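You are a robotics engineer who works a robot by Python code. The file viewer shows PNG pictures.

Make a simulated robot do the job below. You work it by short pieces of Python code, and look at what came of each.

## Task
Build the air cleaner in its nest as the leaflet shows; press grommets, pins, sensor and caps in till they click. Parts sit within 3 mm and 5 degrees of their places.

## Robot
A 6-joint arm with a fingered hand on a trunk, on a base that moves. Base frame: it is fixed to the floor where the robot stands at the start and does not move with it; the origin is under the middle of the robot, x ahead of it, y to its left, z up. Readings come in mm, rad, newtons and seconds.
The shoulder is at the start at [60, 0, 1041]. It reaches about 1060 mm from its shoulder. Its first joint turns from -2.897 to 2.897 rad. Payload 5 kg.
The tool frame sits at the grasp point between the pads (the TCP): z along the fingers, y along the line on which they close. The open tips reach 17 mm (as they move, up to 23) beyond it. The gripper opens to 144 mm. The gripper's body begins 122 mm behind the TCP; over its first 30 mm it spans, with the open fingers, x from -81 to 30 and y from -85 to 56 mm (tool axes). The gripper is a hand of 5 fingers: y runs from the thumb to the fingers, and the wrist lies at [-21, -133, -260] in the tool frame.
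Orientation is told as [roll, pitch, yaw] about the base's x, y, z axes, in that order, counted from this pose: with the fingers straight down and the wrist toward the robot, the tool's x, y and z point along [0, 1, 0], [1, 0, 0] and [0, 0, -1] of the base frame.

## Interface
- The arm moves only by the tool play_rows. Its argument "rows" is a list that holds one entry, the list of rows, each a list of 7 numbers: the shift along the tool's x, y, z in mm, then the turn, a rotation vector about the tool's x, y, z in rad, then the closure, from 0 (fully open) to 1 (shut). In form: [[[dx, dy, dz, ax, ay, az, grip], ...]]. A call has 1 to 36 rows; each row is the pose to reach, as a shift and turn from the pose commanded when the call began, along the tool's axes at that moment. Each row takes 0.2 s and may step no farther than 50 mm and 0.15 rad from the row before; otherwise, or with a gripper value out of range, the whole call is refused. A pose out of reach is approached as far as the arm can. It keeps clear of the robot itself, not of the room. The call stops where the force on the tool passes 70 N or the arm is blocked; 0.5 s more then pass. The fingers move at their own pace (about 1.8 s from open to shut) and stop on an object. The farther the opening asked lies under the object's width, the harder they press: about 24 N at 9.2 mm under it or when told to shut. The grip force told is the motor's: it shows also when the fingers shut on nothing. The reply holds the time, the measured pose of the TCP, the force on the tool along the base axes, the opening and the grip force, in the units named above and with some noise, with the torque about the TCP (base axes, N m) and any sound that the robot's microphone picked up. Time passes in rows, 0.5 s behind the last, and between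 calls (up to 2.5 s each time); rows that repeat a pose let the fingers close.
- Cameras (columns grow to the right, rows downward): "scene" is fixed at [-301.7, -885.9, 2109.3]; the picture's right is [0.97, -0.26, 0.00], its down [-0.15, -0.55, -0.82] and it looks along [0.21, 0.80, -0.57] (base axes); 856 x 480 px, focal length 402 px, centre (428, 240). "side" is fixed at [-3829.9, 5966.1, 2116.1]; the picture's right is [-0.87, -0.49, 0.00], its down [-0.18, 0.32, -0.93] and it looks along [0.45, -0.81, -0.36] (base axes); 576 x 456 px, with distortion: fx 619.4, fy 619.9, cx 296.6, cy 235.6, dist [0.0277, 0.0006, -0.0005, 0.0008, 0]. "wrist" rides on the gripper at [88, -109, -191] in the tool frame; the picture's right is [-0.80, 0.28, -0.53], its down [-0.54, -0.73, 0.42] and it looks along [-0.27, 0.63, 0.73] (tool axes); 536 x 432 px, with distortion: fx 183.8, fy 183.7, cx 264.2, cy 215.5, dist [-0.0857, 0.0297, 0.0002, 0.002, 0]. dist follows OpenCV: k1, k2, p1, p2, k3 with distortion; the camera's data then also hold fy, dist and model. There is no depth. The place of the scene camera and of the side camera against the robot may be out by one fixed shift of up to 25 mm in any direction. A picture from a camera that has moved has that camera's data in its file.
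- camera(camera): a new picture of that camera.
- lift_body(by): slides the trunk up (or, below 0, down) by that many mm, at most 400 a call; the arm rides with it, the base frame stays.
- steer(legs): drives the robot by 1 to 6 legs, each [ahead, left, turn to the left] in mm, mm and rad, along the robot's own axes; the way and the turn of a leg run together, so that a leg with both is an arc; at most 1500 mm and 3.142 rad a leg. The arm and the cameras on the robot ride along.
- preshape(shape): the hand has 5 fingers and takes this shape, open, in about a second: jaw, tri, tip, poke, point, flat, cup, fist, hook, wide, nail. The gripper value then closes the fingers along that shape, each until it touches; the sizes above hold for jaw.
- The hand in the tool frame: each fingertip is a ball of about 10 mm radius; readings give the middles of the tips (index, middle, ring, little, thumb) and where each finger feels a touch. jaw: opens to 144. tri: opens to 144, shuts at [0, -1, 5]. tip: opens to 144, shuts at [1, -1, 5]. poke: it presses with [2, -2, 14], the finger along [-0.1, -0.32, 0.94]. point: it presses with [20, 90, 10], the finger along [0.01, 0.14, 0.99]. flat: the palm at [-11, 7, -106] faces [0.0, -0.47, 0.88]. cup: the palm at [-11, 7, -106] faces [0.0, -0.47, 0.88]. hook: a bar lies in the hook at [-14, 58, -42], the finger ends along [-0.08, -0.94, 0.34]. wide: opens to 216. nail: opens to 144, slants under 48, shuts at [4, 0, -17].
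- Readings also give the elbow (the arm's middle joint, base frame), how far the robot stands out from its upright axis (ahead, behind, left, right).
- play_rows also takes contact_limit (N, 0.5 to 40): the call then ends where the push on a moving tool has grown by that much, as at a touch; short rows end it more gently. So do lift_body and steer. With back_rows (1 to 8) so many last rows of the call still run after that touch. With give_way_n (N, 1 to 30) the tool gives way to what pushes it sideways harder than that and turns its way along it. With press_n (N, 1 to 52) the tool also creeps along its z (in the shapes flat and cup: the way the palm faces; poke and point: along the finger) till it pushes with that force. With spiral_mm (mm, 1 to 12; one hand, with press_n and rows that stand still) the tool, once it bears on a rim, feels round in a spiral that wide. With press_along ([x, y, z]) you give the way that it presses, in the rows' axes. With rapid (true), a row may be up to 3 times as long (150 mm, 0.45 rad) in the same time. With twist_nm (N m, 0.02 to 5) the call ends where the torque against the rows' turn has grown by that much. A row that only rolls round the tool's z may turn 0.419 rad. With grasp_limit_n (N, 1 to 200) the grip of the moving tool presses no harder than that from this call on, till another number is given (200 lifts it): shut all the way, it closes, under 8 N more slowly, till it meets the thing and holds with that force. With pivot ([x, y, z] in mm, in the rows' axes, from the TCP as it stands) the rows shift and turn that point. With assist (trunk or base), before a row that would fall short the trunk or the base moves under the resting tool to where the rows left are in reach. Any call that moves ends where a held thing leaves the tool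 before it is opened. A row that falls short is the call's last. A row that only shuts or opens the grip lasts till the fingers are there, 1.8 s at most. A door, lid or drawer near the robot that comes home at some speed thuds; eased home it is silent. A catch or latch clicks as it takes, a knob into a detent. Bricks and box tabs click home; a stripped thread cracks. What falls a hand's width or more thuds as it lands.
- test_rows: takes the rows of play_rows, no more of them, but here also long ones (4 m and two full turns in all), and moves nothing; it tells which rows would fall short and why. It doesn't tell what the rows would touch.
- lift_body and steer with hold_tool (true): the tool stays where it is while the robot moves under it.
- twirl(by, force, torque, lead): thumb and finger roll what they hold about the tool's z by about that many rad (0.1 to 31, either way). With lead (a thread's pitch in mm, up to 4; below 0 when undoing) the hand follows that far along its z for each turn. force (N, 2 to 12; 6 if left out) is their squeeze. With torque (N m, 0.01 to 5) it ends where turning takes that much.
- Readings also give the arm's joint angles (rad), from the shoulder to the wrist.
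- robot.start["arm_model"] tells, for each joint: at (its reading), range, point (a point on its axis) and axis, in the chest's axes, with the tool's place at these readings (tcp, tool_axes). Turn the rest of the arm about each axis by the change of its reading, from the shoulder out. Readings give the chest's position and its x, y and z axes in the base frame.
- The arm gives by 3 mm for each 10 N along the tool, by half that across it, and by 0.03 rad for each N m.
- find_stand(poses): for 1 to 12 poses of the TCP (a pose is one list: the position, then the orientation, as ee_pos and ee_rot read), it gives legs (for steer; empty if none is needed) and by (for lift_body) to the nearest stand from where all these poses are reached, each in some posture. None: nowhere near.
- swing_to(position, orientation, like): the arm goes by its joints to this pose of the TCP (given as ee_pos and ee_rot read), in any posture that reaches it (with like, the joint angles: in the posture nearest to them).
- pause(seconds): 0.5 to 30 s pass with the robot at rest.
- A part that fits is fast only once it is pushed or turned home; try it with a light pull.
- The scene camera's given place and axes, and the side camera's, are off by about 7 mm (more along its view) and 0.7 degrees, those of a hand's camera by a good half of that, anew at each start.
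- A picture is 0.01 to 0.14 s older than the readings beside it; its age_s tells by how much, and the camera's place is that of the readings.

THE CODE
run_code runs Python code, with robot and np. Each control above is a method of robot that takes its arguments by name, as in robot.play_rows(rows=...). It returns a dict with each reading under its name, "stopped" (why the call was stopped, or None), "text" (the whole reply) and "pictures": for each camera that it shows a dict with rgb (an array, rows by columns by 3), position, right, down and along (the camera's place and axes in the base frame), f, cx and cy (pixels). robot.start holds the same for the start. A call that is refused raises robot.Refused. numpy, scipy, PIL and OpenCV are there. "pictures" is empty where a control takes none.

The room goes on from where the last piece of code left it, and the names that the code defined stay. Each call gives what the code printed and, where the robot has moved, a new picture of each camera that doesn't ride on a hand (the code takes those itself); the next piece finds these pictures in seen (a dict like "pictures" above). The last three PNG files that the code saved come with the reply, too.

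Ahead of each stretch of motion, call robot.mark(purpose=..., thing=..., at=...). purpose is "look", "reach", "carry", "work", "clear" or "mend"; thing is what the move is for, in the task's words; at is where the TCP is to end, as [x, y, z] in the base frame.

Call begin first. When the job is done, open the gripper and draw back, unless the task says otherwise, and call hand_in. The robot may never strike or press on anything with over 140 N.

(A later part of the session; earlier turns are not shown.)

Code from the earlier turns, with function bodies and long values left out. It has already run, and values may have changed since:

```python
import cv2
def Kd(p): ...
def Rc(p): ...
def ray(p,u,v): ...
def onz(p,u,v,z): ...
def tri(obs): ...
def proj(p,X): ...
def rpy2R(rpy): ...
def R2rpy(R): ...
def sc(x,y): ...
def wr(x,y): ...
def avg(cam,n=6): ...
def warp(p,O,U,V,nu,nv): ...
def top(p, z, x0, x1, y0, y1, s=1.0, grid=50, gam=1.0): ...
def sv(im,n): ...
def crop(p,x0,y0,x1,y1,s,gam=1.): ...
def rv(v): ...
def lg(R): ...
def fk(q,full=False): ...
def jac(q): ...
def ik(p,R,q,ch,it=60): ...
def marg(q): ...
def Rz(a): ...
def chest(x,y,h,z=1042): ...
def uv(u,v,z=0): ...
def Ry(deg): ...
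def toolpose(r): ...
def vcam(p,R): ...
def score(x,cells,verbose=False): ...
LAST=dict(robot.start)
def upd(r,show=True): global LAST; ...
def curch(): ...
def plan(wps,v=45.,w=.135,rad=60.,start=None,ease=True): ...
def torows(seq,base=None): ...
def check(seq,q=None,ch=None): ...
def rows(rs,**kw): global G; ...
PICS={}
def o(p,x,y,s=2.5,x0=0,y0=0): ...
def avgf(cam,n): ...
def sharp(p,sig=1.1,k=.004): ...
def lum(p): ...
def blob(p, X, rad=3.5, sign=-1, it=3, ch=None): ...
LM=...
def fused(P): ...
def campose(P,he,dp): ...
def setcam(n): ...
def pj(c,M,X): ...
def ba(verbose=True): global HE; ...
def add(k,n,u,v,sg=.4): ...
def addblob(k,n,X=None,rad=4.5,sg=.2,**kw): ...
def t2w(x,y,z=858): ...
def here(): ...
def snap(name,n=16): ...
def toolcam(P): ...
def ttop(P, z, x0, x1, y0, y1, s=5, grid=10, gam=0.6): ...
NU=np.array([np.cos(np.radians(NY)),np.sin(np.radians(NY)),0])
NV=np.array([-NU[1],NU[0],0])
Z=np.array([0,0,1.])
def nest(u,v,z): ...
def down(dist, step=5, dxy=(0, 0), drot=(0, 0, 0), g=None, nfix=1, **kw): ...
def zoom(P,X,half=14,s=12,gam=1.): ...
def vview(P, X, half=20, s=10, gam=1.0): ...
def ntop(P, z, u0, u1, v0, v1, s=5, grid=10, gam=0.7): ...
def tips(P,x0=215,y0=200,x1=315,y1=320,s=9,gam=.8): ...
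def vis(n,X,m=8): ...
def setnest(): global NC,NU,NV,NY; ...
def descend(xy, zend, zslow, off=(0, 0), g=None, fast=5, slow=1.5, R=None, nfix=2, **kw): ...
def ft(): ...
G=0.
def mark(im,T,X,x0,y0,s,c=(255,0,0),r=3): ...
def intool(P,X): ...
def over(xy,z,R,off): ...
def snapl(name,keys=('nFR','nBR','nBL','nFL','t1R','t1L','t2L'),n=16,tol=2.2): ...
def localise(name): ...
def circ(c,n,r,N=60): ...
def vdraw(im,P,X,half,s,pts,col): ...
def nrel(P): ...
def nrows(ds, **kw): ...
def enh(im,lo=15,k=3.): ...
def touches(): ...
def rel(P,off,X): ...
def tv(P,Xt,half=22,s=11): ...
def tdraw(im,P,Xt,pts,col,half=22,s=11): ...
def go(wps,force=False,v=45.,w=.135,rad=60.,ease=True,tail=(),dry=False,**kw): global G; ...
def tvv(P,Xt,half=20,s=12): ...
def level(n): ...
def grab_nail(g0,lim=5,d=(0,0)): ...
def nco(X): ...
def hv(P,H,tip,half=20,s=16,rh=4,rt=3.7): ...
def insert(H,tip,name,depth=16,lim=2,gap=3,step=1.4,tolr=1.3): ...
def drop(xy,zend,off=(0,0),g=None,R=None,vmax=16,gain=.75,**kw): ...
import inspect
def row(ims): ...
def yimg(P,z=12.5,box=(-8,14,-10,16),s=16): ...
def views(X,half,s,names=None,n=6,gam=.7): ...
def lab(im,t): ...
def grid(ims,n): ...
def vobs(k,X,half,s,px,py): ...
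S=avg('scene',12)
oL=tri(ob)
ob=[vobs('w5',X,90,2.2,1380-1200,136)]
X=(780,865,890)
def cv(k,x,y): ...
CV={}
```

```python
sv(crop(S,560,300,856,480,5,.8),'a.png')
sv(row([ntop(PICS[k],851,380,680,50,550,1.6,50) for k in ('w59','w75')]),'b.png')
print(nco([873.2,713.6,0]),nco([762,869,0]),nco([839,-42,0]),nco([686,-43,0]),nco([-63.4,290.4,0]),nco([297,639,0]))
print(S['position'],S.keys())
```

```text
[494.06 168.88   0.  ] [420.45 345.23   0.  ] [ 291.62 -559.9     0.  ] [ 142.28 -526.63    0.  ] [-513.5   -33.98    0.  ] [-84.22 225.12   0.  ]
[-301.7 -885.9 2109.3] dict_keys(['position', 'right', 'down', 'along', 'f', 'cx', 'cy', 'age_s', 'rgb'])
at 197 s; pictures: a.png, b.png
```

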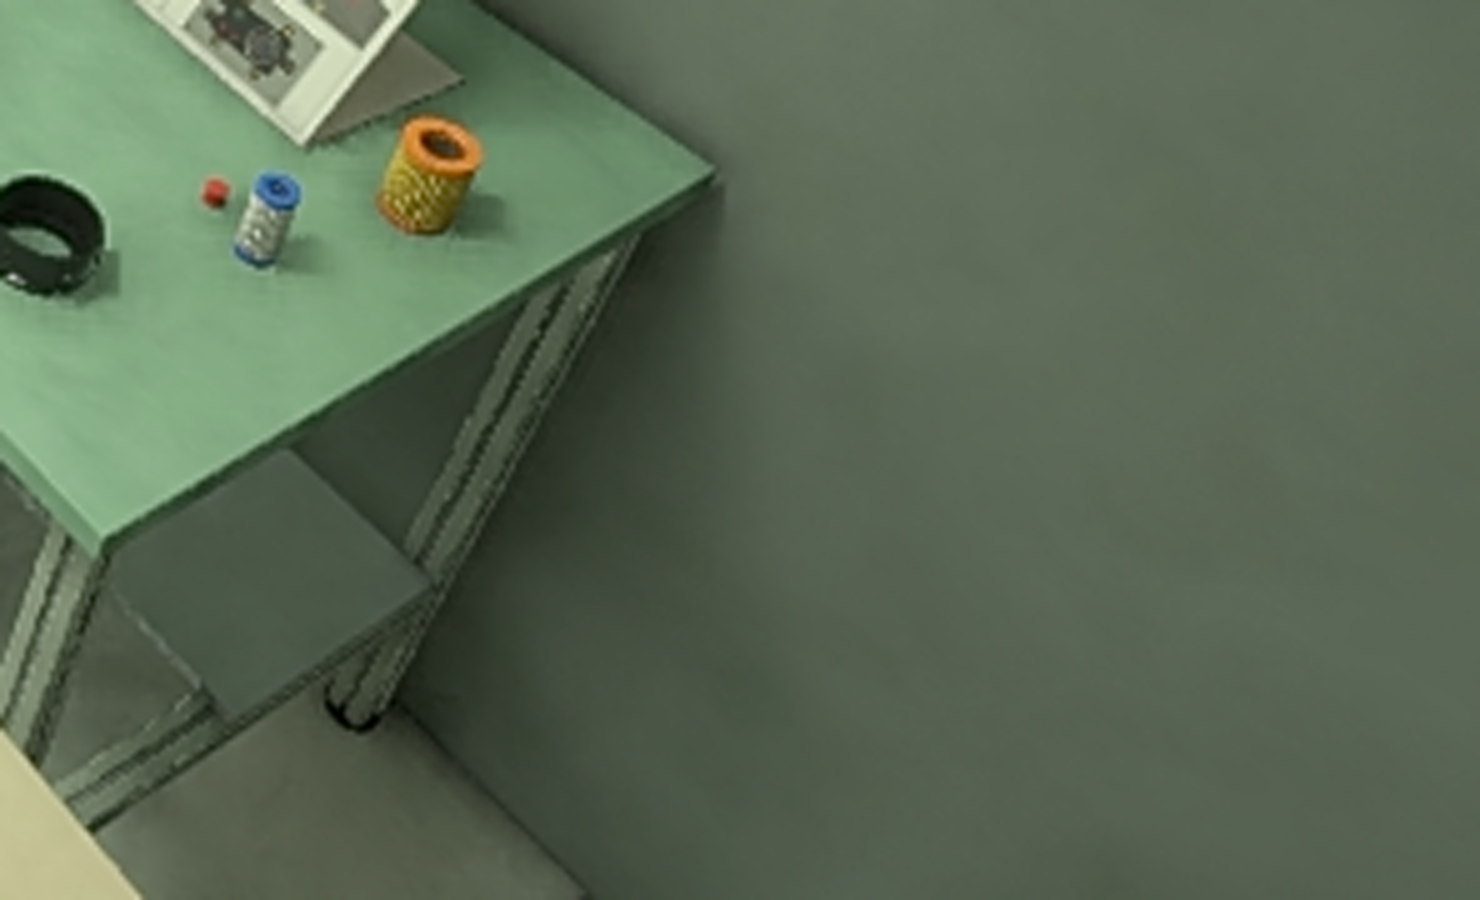

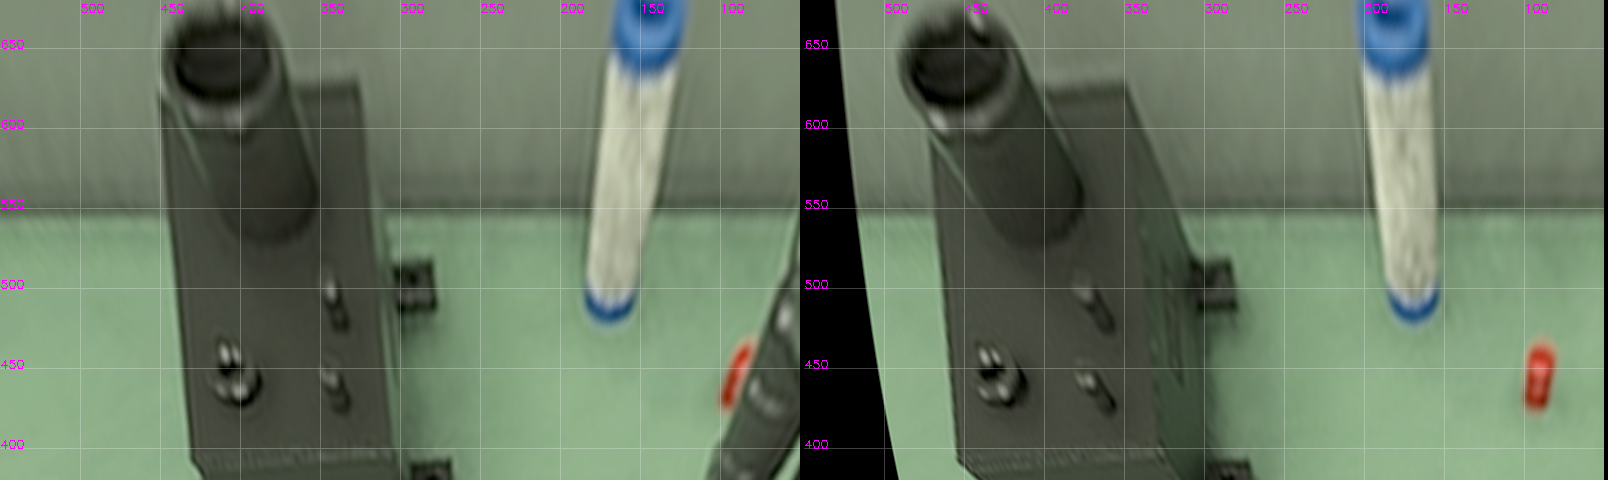

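```python
def sz(x,y,z): return nco(onz(S,560+(x+.5)/5-.5,300+(y+.5)/5-.5,z))
print('table corners',sz(716,170,851),sz(104,540,851),sz(470,0,851))
print('wall floor',sz(400,705,0),sz(588,897,0))
print('leg foot',sz(353,712,0))
print('blue top',sz(277,188,923.5),nco([685.7,-43.5,0]),'orange',sz(443,147,923.8),nco([838.7,-42.4,0]))
print('shelf',sz(225,722,250),sz(432,587,250))
print(nco(onz(S,412,229,851)),nco(onz(S,503,201,851)))
print(robot.start['arm_model'])
```

```text
table corners [ 529.59 -641.71  851.  ] [-165.98 -653.36  851.  ] [ 528.51 -410.86  851.  ]
wall floor [ 540.29 -624.94    0.  ] [ 539.46 -845.07    0.  ]
leg foot [ 489.34 -606.66    0.  ]
blue top [ 124.54 -523.08  923.5 ] [ 141.88 -527.05    0.  ] orange [ 273.68 -554.57  923.8 ] [ 291.24 -560.22    0.  ]
shelf [ 197.52 -618.79  250.  ] [ 486.93 -617.5   250.  ]
[-183.14  631.75  851.  ] [478.64 655.81 851.  ]
{'at': [-1.73294, -0.1857, 0.0, 1.93505, -1.21981, 1.84551, 1.22365], 'range': [[-2.86234, 2.86234], [-1.46608, 2.05949], [0.0, 0.0], [0.03491, 2.56563], [-2.86234, 2.86234], [-2.86234, 2.86234], [-3.00197, 3.00197]], 'point': [[60.3, -1.1, -171.4], [60.4, -1.3, 0.2], [63.6, -20.8, 104.5], [64.9, -28.2, 355.1], [42.9, 106.1, 370.4], [-1.4, 377.1, 321.2], [40.6, 377.2, 265.2]], 'axis': [[-0.0004, 0.0012, -1.0], [-0.9869, -0.1614, 0.0002], [0.0, 0.0, 0.0], [-0.9869, -0.1614, 0.0002], [-0.1589, 0.9714, -0.1764], [-0.3503, 0.2962, -0.8886], [0.6008, 0.0012, -0.7994]], 'slides': [False, False, False, False, False, False, False], 'tcp': [131.6, 398.8, 60.9], 'tool_axes': [[0.0002, 1.0, 0.0017], [1.0, -0.0002, -0.0012], [-0.0012, 0.0017, -1.0]]}
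at 197 s; pictures: none, as the robot has not moved
```

```python
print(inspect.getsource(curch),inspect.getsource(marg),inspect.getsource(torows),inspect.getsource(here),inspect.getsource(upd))
def reach(p,yaw,du=0,dv=0,dz=0,R=None):
    cp,cR=curch(); ch=(cp+du*NU+dv*NV+dz*Z,cR); R=Ry(yaw) if R is None else R
    q=np.array(LAST['joint angles']); p0,R0=here(); p0=p0+du*NU+dv*NV+dz*Z; dr=lg(R0.T@R)
    for t in np.linspace(0,1,15)[1:]:
        q,e,s=ik(p0+(np.array(p)-p0)*t,R0@rv(dr*t),q,ch)
    return q,e,s,marg(q)
def trows(p,yaw,du=0,dv=0,dz=0):
    base=here(); seq=[(np.array(p,float)-du*NU-dv*NV-dz*Z,Ry(yaw),G)]
    return robot.test_rows(rows=[torows(seq,base)])['text'][:200]
for du,dv,dz in ((95,0,0),(95,0,87),(95,40,87),(95,40,0)):
    print('stand',du,dv,dz)
    for nm,p,y in (('blL',(873,714,915),20),('blL up',(873,714,1000),20),('blL',(873,714,915),0),('orR',(839,-42,915),-25),('orR up',(839,-42,1020),-25),('pegR',nest(1,-41,1010),-50),('pegL',nest(1,42,1010),-50),('pegL',nest(1,42,930),-50),('pegR',nest(1,-41,930),-50),('orL',(297,639,915),-30)):
        q,e,s,m=reach(p,y,du,dv,dz); print('  ',nm,y,np.round(q,2),'e %.3f s %.2f m %.2f'%(e,s,m),trows(p,y,du,dv,dz)[:90])
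```

```text
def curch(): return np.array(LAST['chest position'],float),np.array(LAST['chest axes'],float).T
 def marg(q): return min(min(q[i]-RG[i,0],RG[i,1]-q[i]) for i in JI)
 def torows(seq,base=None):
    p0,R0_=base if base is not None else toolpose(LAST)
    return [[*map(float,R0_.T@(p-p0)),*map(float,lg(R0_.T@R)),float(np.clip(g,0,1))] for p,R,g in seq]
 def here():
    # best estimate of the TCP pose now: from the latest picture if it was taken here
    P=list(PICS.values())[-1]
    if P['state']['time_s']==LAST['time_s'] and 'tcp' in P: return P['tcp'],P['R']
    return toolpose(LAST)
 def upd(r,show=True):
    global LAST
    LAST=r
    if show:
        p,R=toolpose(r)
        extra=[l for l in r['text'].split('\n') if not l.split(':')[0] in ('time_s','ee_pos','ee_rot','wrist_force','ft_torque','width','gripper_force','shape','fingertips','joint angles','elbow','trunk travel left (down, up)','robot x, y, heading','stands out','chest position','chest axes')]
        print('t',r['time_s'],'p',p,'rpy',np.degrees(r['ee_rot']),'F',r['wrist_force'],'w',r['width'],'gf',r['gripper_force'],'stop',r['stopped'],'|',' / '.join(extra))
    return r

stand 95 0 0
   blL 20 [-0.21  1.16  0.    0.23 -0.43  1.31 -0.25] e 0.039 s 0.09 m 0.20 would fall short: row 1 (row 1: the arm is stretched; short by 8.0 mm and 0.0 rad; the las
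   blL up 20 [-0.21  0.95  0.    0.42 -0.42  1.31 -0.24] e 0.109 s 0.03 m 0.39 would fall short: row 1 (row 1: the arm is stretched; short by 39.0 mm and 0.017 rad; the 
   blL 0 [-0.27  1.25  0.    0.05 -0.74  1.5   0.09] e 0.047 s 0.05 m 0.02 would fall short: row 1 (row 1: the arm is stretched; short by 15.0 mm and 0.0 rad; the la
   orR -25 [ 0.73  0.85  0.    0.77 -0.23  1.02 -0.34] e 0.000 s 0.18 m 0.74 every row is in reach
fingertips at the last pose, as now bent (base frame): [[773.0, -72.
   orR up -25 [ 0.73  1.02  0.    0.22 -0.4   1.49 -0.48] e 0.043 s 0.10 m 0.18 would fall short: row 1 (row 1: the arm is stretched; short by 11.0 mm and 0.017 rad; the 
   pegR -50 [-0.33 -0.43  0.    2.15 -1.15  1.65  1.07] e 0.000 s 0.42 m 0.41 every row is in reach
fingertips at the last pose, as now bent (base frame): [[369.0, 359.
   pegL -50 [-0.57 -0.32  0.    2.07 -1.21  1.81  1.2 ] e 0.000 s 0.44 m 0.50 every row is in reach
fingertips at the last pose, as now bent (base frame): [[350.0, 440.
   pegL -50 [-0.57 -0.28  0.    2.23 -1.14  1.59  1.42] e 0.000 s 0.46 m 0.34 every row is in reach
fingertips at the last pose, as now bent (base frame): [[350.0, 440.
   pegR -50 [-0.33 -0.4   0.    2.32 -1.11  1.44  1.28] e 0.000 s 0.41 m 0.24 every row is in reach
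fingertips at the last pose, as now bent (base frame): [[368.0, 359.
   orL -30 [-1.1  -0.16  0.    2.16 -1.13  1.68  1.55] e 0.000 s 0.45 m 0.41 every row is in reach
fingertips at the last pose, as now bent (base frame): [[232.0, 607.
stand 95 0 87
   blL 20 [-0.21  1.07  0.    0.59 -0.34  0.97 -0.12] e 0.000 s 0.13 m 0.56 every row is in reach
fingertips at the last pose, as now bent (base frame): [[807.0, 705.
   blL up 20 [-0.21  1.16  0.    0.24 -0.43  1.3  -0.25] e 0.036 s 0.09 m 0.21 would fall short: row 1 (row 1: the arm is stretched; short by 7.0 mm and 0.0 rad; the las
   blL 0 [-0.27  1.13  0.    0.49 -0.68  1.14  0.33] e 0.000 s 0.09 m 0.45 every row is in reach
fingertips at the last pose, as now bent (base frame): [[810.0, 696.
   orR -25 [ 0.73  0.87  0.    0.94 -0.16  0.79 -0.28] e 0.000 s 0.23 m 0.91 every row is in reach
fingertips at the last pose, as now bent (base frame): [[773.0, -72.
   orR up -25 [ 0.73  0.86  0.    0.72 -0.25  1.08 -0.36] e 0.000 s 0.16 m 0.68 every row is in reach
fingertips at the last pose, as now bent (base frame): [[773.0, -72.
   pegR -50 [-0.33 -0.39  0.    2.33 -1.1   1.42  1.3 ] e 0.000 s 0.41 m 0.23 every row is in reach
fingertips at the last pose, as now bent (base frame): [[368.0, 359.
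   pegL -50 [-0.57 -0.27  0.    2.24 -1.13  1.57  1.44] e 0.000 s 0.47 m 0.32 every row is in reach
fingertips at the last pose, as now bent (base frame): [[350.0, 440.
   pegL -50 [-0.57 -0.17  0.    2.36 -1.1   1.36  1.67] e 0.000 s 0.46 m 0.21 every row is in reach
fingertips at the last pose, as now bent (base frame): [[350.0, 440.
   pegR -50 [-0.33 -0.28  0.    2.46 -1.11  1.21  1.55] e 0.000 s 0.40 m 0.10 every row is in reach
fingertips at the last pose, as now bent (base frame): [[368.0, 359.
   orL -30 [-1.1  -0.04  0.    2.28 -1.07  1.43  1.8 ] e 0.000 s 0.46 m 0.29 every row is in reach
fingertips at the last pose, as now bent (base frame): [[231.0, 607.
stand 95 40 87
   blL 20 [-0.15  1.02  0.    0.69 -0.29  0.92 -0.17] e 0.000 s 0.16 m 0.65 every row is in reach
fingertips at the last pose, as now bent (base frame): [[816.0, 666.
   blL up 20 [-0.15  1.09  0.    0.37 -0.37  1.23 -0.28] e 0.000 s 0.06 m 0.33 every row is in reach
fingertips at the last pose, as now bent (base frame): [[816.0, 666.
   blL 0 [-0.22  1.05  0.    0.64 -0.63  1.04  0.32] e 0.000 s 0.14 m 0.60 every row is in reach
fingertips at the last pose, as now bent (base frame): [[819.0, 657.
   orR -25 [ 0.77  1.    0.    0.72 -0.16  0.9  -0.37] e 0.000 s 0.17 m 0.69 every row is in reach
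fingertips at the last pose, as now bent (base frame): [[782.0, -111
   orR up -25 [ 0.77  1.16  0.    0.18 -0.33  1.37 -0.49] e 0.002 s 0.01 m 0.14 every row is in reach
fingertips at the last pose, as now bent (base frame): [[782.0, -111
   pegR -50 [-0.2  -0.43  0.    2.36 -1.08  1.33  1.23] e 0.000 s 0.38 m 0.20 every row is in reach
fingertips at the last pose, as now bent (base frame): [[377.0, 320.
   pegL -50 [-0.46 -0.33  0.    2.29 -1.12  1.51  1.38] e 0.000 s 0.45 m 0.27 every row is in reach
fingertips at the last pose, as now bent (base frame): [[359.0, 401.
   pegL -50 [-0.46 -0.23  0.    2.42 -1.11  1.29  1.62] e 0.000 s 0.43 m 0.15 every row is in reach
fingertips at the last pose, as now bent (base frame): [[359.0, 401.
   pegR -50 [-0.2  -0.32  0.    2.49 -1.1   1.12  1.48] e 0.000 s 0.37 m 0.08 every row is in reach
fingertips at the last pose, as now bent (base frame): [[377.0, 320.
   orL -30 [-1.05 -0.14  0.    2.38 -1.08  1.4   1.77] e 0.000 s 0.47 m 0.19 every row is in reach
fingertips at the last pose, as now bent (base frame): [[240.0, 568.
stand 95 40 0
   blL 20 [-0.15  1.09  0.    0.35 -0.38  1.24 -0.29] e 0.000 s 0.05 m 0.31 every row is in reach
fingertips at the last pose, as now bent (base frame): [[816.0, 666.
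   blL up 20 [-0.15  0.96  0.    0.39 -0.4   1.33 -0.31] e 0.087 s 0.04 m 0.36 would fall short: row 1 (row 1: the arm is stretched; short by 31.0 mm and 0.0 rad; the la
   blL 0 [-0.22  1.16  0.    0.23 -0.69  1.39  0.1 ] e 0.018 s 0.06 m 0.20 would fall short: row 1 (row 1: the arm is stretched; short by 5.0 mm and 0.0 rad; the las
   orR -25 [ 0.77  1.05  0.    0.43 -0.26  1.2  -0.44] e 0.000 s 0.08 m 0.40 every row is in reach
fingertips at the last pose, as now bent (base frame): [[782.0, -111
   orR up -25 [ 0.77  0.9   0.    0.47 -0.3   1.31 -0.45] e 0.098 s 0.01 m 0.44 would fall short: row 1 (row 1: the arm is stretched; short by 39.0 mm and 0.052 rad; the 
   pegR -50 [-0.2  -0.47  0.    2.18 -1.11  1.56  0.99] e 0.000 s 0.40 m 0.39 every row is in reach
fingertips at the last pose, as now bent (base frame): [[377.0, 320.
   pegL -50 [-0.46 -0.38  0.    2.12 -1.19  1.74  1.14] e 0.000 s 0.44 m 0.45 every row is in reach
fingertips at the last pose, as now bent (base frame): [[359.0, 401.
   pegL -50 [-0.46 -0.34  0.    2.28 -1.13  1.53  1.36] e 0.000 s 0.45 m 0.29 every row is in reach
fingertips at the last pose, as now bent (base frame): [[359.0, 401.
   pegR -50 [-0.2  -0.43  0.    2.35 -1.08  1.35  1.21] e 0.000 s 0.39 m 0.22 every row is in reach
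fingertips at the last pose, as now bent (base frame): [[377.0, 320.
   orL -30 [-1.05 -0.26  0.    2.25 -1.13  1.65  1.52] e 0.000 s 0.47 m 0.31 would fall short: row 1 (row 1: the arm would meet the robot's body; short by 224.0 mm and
at 197 s; pictures: scene, side
```

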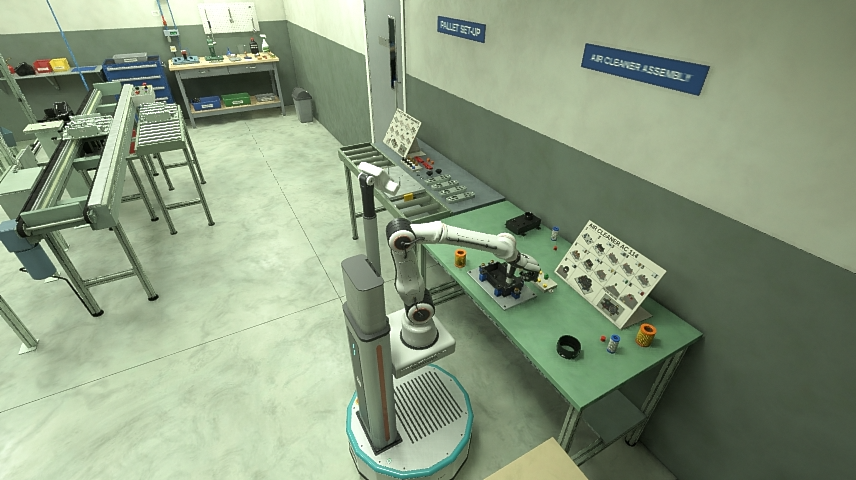

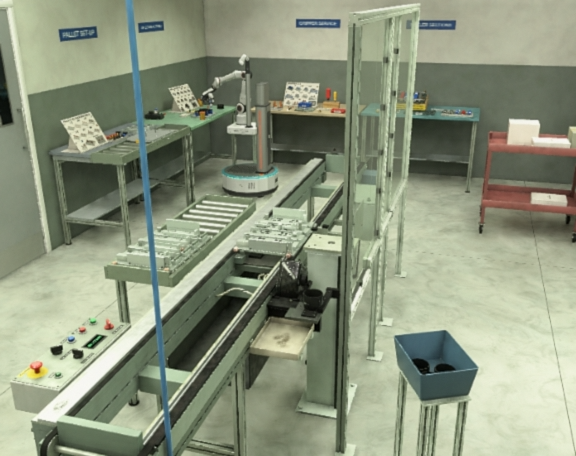

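```python
BR_=np.array([685.7,-43.5,923.5]); BL_=np.array([873.2,713.6,923.5])
robot.mark(purpose="reach", thing="safety element (right)", at=[686,-43,918])
upd(robot.preshape(shape='tri')); G=0.
R=Ry(-15)
pe=over(BR_[:2],968,R,(0,1))
go([(np.array([520,230,985.]),Ry(5),.25),(pe,R,.55)],v=48,grasp_limit_n=12)
print(LAST['fingertips'])
W=snapl('w82',n=30)
sv(W['rgb'],'b.png'); sv(ttop(W,here()[0][2]-923.5,-50,50,-60,60,7,10),'a.png')
```

```text
t 198.4 p [456.6 326.  945. ] rpy [ 0.    0.06 13.29] F [-0.3, -0.3, -0.3] w 136.9 gf 0.0 stop None | 
rows 11 maxerr 0.0001 minsv 0.25 minmarg 0.42 maxdq 0.16 qend [ 0.78  0.61  0.    1.04 -0.06  1.02 -0.64]
t 201.8 p [683.3 -41.  968.6] rpy [  0.29   0.06 -15.24] F [-0.3, 0.0, -0.6] w 65.9 gf 0.0 stop None | joints allow a turn about the tool's z of: [1.396, -0.698]
[[11.9, 42.2, 5.4], [-13.1, 43.1, 6.0], [-35.4, -10.8, -78.2], [-51.4, -10.9, -87.7], [0.5, -45.0, 3.2]]
w82 [] [683.05 -41.4  969.32] [  0.34  -0.01 -15.27]
at 202 s; pictures: scene, side, b.png, a.png
```

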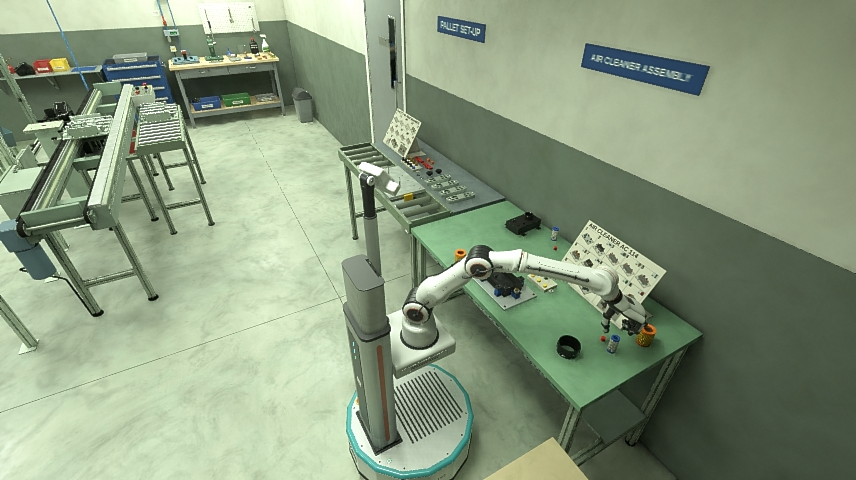

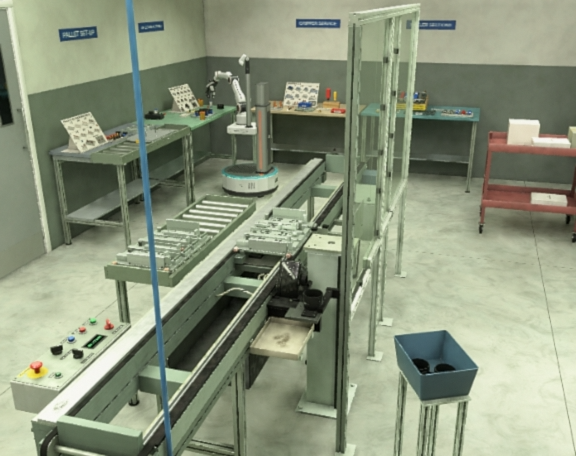

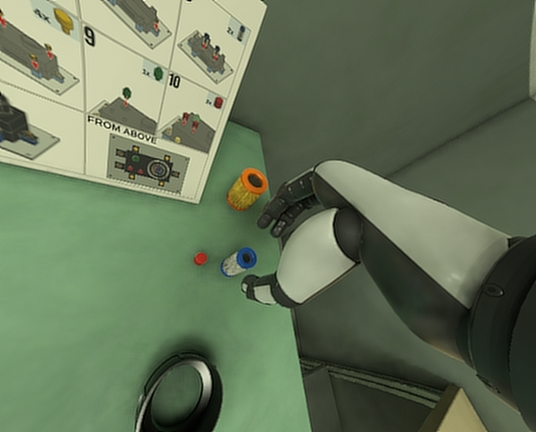

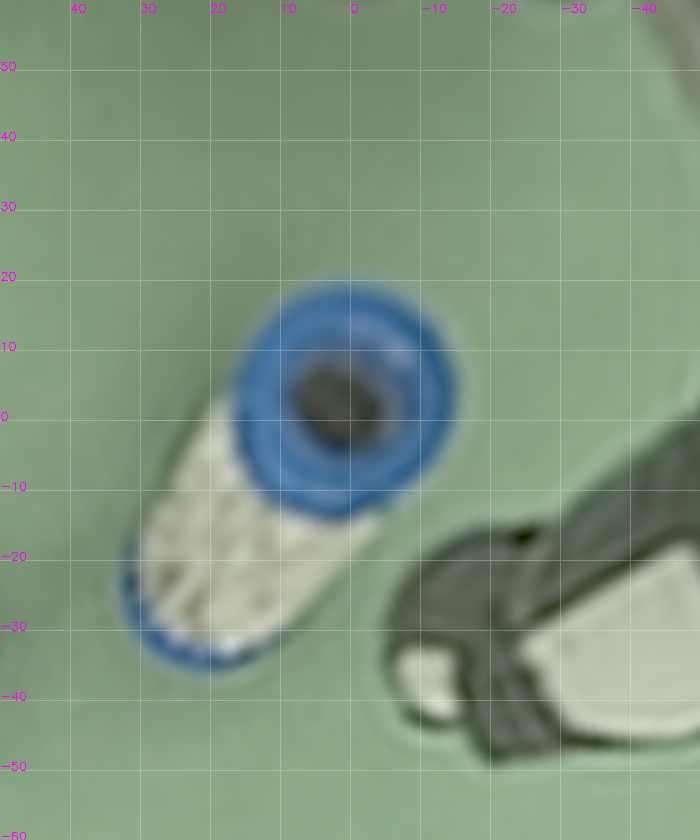

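```python
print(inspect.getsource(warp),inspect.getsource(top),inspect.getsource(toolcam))
W=snapl('w83',n=60)
T=toolcam(W)
def tside(P,x,y0=-60,y1=120,z0=-180,z1=30,s=4):
    T=toolcam(P); im=warp(T,np.array([x,y0,z0],float),np.array([0,1/s,0]),np.array([0,0,1/s]),int((y1-y0)*s),int((z1-z0)*s)); im=np.ascontiguousarray((255*(im/255.)**.6).astype(np.uint8))
    for y in range(y0,y1,10): cv2.line(im,(int((y-y0)*s),0),(int((y-y0)*s),im.shape[0]),(255,255,255) if y%50 else (255,0,0),1); cv2.putText(im,str(y),(int((y-y0)*s)+1,12),0,.35,(255,0,255),1)
    for z in range(z0,z1,20): cv2.putText(im,str(z),(1,int((z-z0)*s)),0,.4,(255,0,255),1)
    return im
sv(row([tside(W,15),tside(W,25)]),'a.png')
TL,TR,BL,BR=[LM[k] for k in('TL','TR','BL','BR')]
ex=(BR-BL)/np.linalg.norm(BR-BL); ey=(BR-TR)/np.linalg.norm(BR-TR)
sv(warp(W,BR-ex*230-ey*200,ex/6,ey/6,1380,1200),'b.png')
S=avg('scene',12); sv(crop(S,570,260,680,360,10),'c.png')
```

```text
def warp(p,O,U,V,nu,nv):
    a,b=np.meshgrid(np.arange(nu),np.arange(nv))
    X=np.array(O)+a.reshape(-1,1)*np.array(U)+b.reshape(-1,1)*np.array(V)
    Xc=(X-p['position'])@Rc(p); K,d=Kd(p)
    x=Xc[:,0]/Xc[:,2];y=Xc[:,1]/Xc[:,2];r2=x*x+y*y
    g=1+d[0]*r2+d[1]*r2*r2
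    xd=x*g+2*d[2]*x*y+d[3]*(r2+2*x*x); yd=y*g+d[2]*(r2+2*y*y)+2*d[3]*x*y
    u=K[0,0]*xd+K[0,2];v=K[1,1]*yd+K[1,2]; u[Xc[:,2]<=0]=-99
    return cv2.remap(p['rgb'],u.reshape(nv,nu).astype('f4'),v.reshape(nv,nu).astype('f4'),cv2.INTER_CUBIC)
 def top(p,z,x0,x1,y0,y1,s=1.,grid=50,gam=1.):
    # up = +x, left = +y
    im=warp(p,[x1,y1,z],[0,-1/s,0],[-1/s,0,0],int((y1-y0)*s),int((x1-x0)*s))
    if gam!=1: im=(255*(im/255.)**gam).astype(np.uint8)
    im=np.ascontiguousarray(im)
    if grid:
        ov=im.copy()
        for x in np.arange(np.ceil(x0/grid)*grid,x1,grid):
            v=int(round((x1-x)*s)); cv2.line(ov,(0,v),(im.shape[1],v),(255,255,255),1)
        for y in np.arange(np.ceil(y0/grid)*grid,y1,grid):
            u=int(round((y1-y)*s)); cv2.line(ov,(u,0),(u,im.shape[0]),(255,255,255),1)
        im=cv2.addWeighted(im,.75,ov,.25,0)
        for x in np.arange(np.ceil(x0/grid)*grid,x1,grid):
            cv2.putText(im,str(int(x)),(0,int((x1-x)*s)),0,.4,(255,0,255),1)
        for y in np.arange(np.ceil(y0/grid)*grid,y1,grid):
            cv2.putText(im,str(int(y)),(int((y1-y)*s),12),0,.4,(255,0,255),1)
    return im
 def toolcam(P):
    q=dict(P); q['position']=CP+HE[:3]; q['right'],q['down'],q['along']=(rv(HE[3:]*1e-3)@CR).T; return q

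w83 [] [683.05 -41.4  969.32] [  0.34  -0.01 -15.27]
at 202 s; pictures: a.png, b.png, c.png
```

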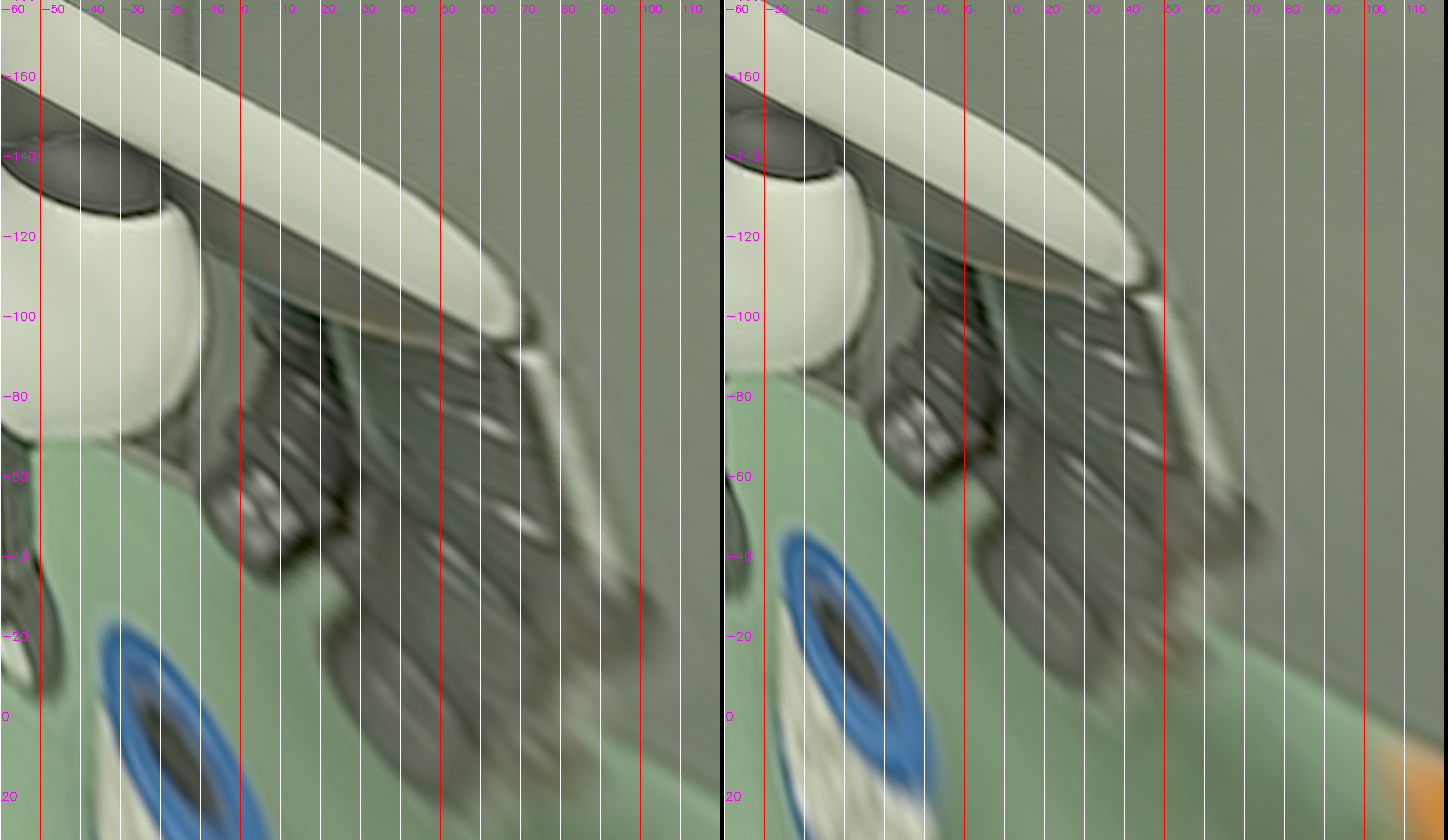

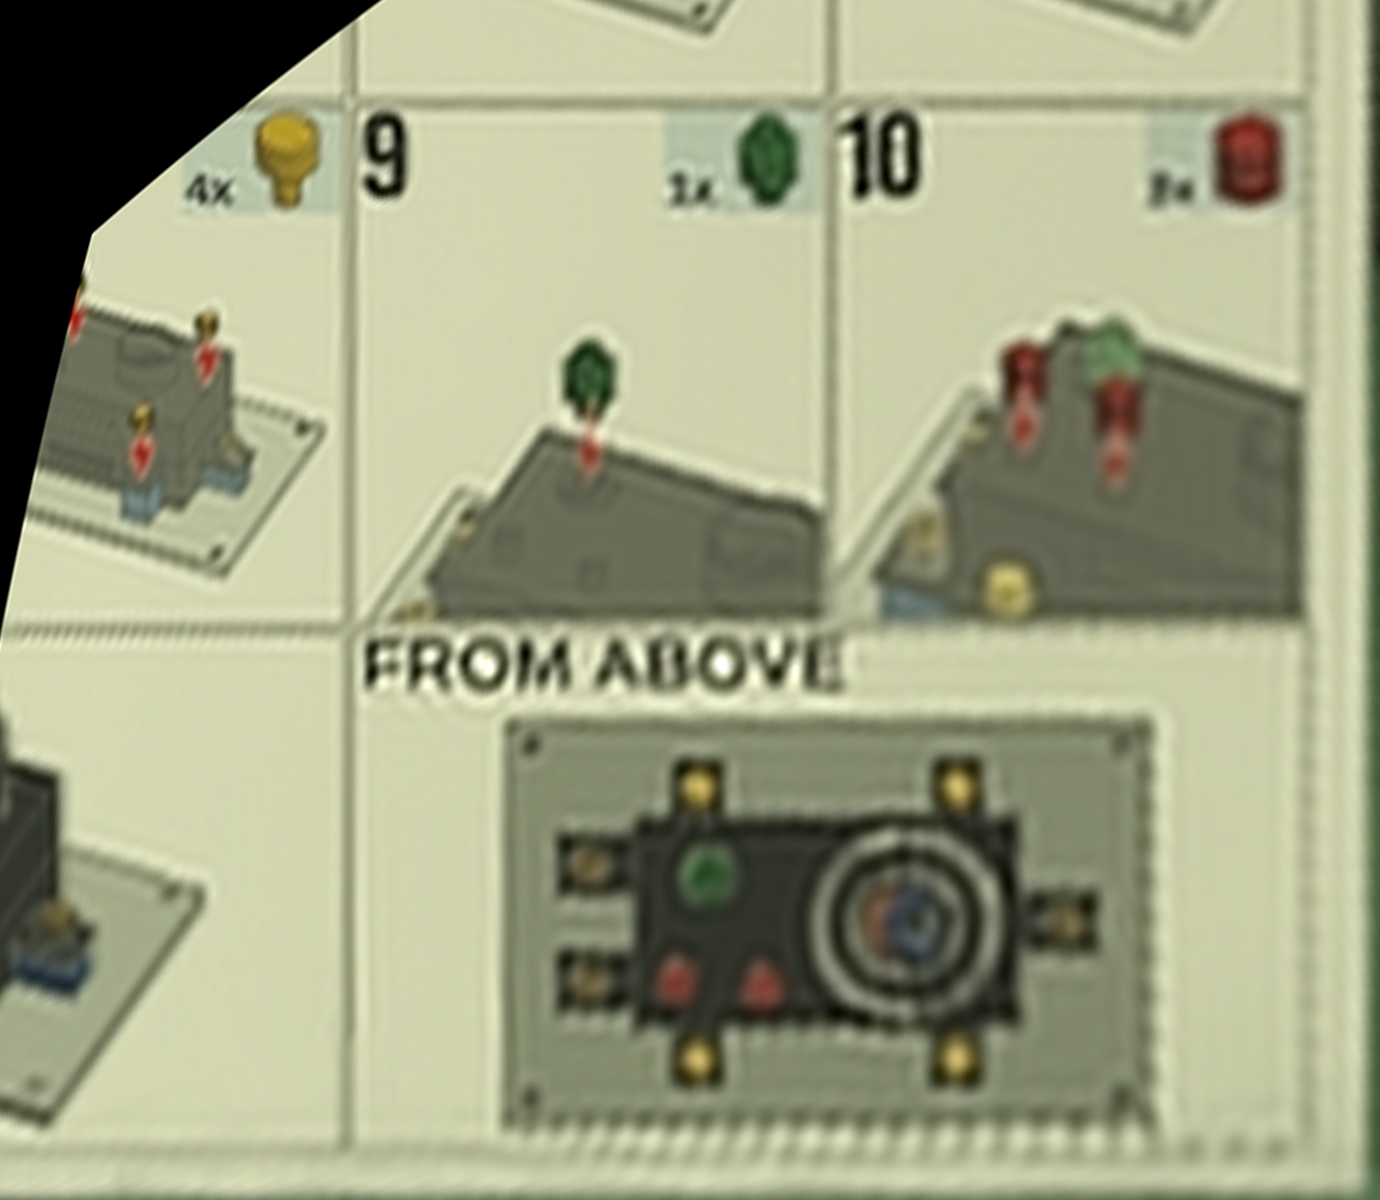

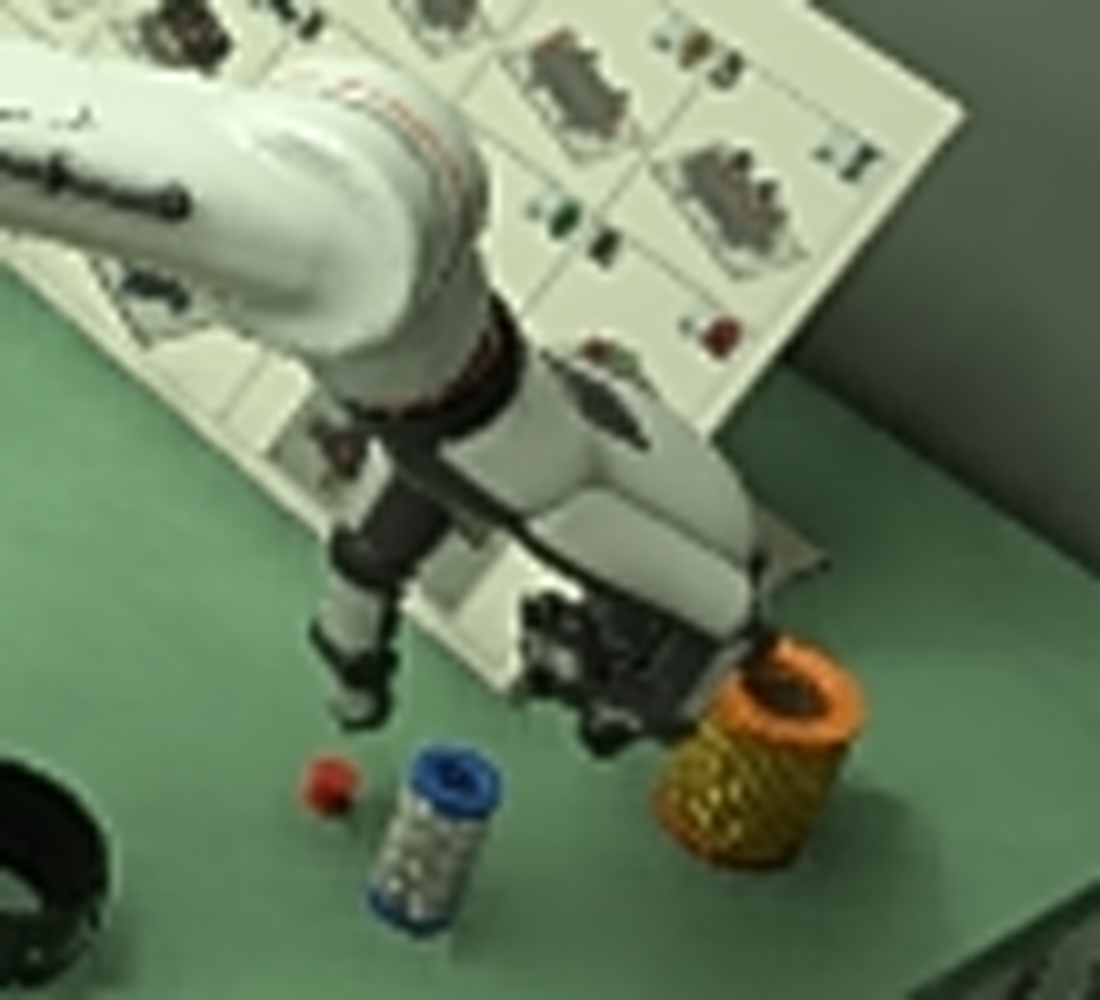

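```python
p,R=here()
c=p+R@np.array([-0.3,4.2,p[2]-923.5]); print(c); BR_=c
r=drop(c[:2],917,off=(-0.3,0.3),g=.62,R=Ry(-15.2),vmax=18)
W=snapl('w84',n=20)
sv(ttop(W,here()[0][2]-923.5,-40,40,-45,45,7,5),'a.png'); print(LAST['fingertips'])
```

```text
[687.09 -42.54 923.5 ]
corr [ 3.05 -0.61] rows 5
t 203.3 p [685.6 -43.9 916.3] rpy [ -0.17   0.11 -15.3 ] F [0.4, -0.1, 0.8] w 55.3 gf 0.1 stop None | joints allow a turn about the tool's z of: [1.396, -0.698]
w84 [] [685.34 -44.19 916.24] [ -0.15   0.14 -15.28]
[[12.3, 37.2, 5.6], [-11.5, 38.5, 6.3], [-34.6, -10.4, -78.3], [-51.8, -10.9, -87.8], [-0.4, -38.8, 3.7]]
at 203 s; pictures: scene, side, a.png
```

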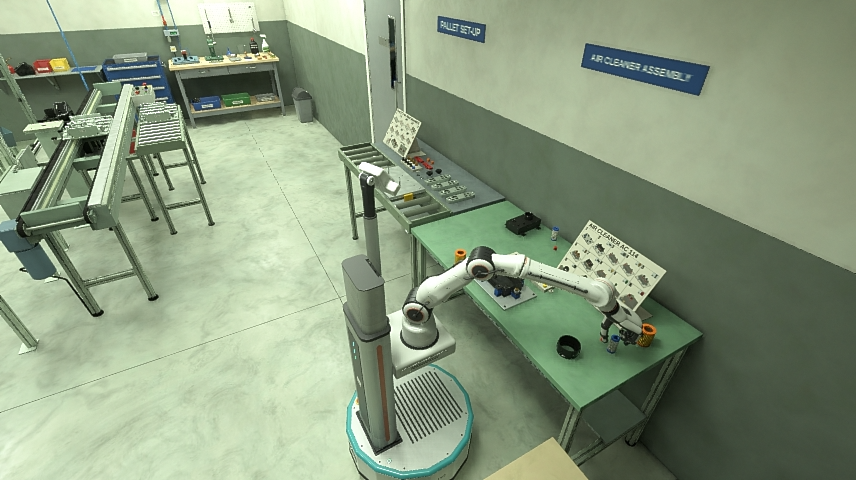

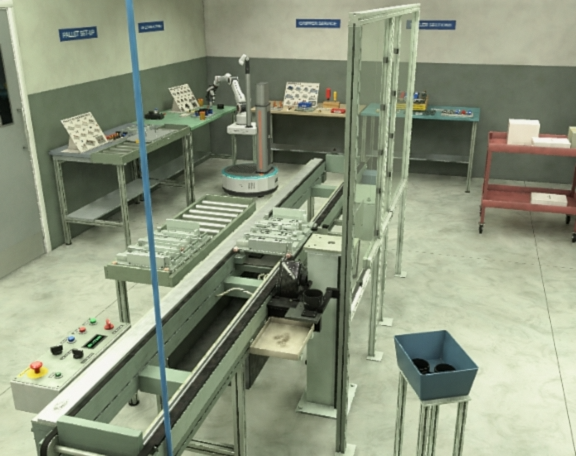

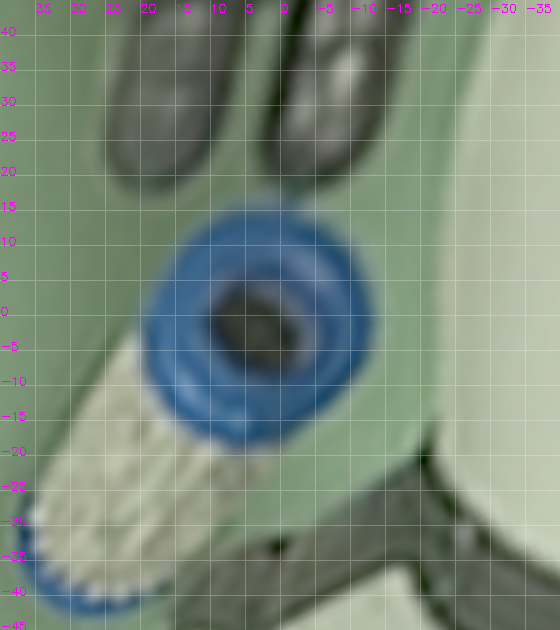

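```python
r=rows([[1.5,-.8,0,0,0,0,.66],[1.5,-.8,0,0,0,0,.72],[1.5,-.8,0,0,0,0,.77],[1.5,-.8,0,0,0,0,1.]],grasp_limit_n=12)
print(LAST['fingertips'])
W=snapl('w85',n=30)
sv(ttop(W,here()[0][2]-923.5,-40,45,-50,45,7,5),'a.png'); sv(row([tside(W,15),tside(W,25)]),'b.png')
S2=avg('scene',12); sv(crop(S2,570,270,680,370,10),'c.png')
```

```text
t 205.8 p [684.7 -42.8 916.4] rpy [ -0.17   0.11 -15.3 ] F [-1.0, 0.7, 0.0] w 31.4 gf 10.8 stop None | mean force: [-0.08, 0.06, 0.01] / touch: [[7.4, 17.5, 4.4], [-9.4, 16.2, 3.8], -, -, [1.9, -13.1, 3.5]] / joints allow a turn about the tool's z of: [1.396, -0.698]
[[12.3, 23.4, 4.4], [-12.5, 22.2, 3.9], [-34.6, -9.1, -88.1], [-52.2, -9.3, -95.8], [0.9, -22.1, 2.7]]
w85 [] [684.64 -42.77 916.37] [ -0.15   0.07 -15.29]
at 206 s; pictures: scene, side, a.png, b.png, c.png
```

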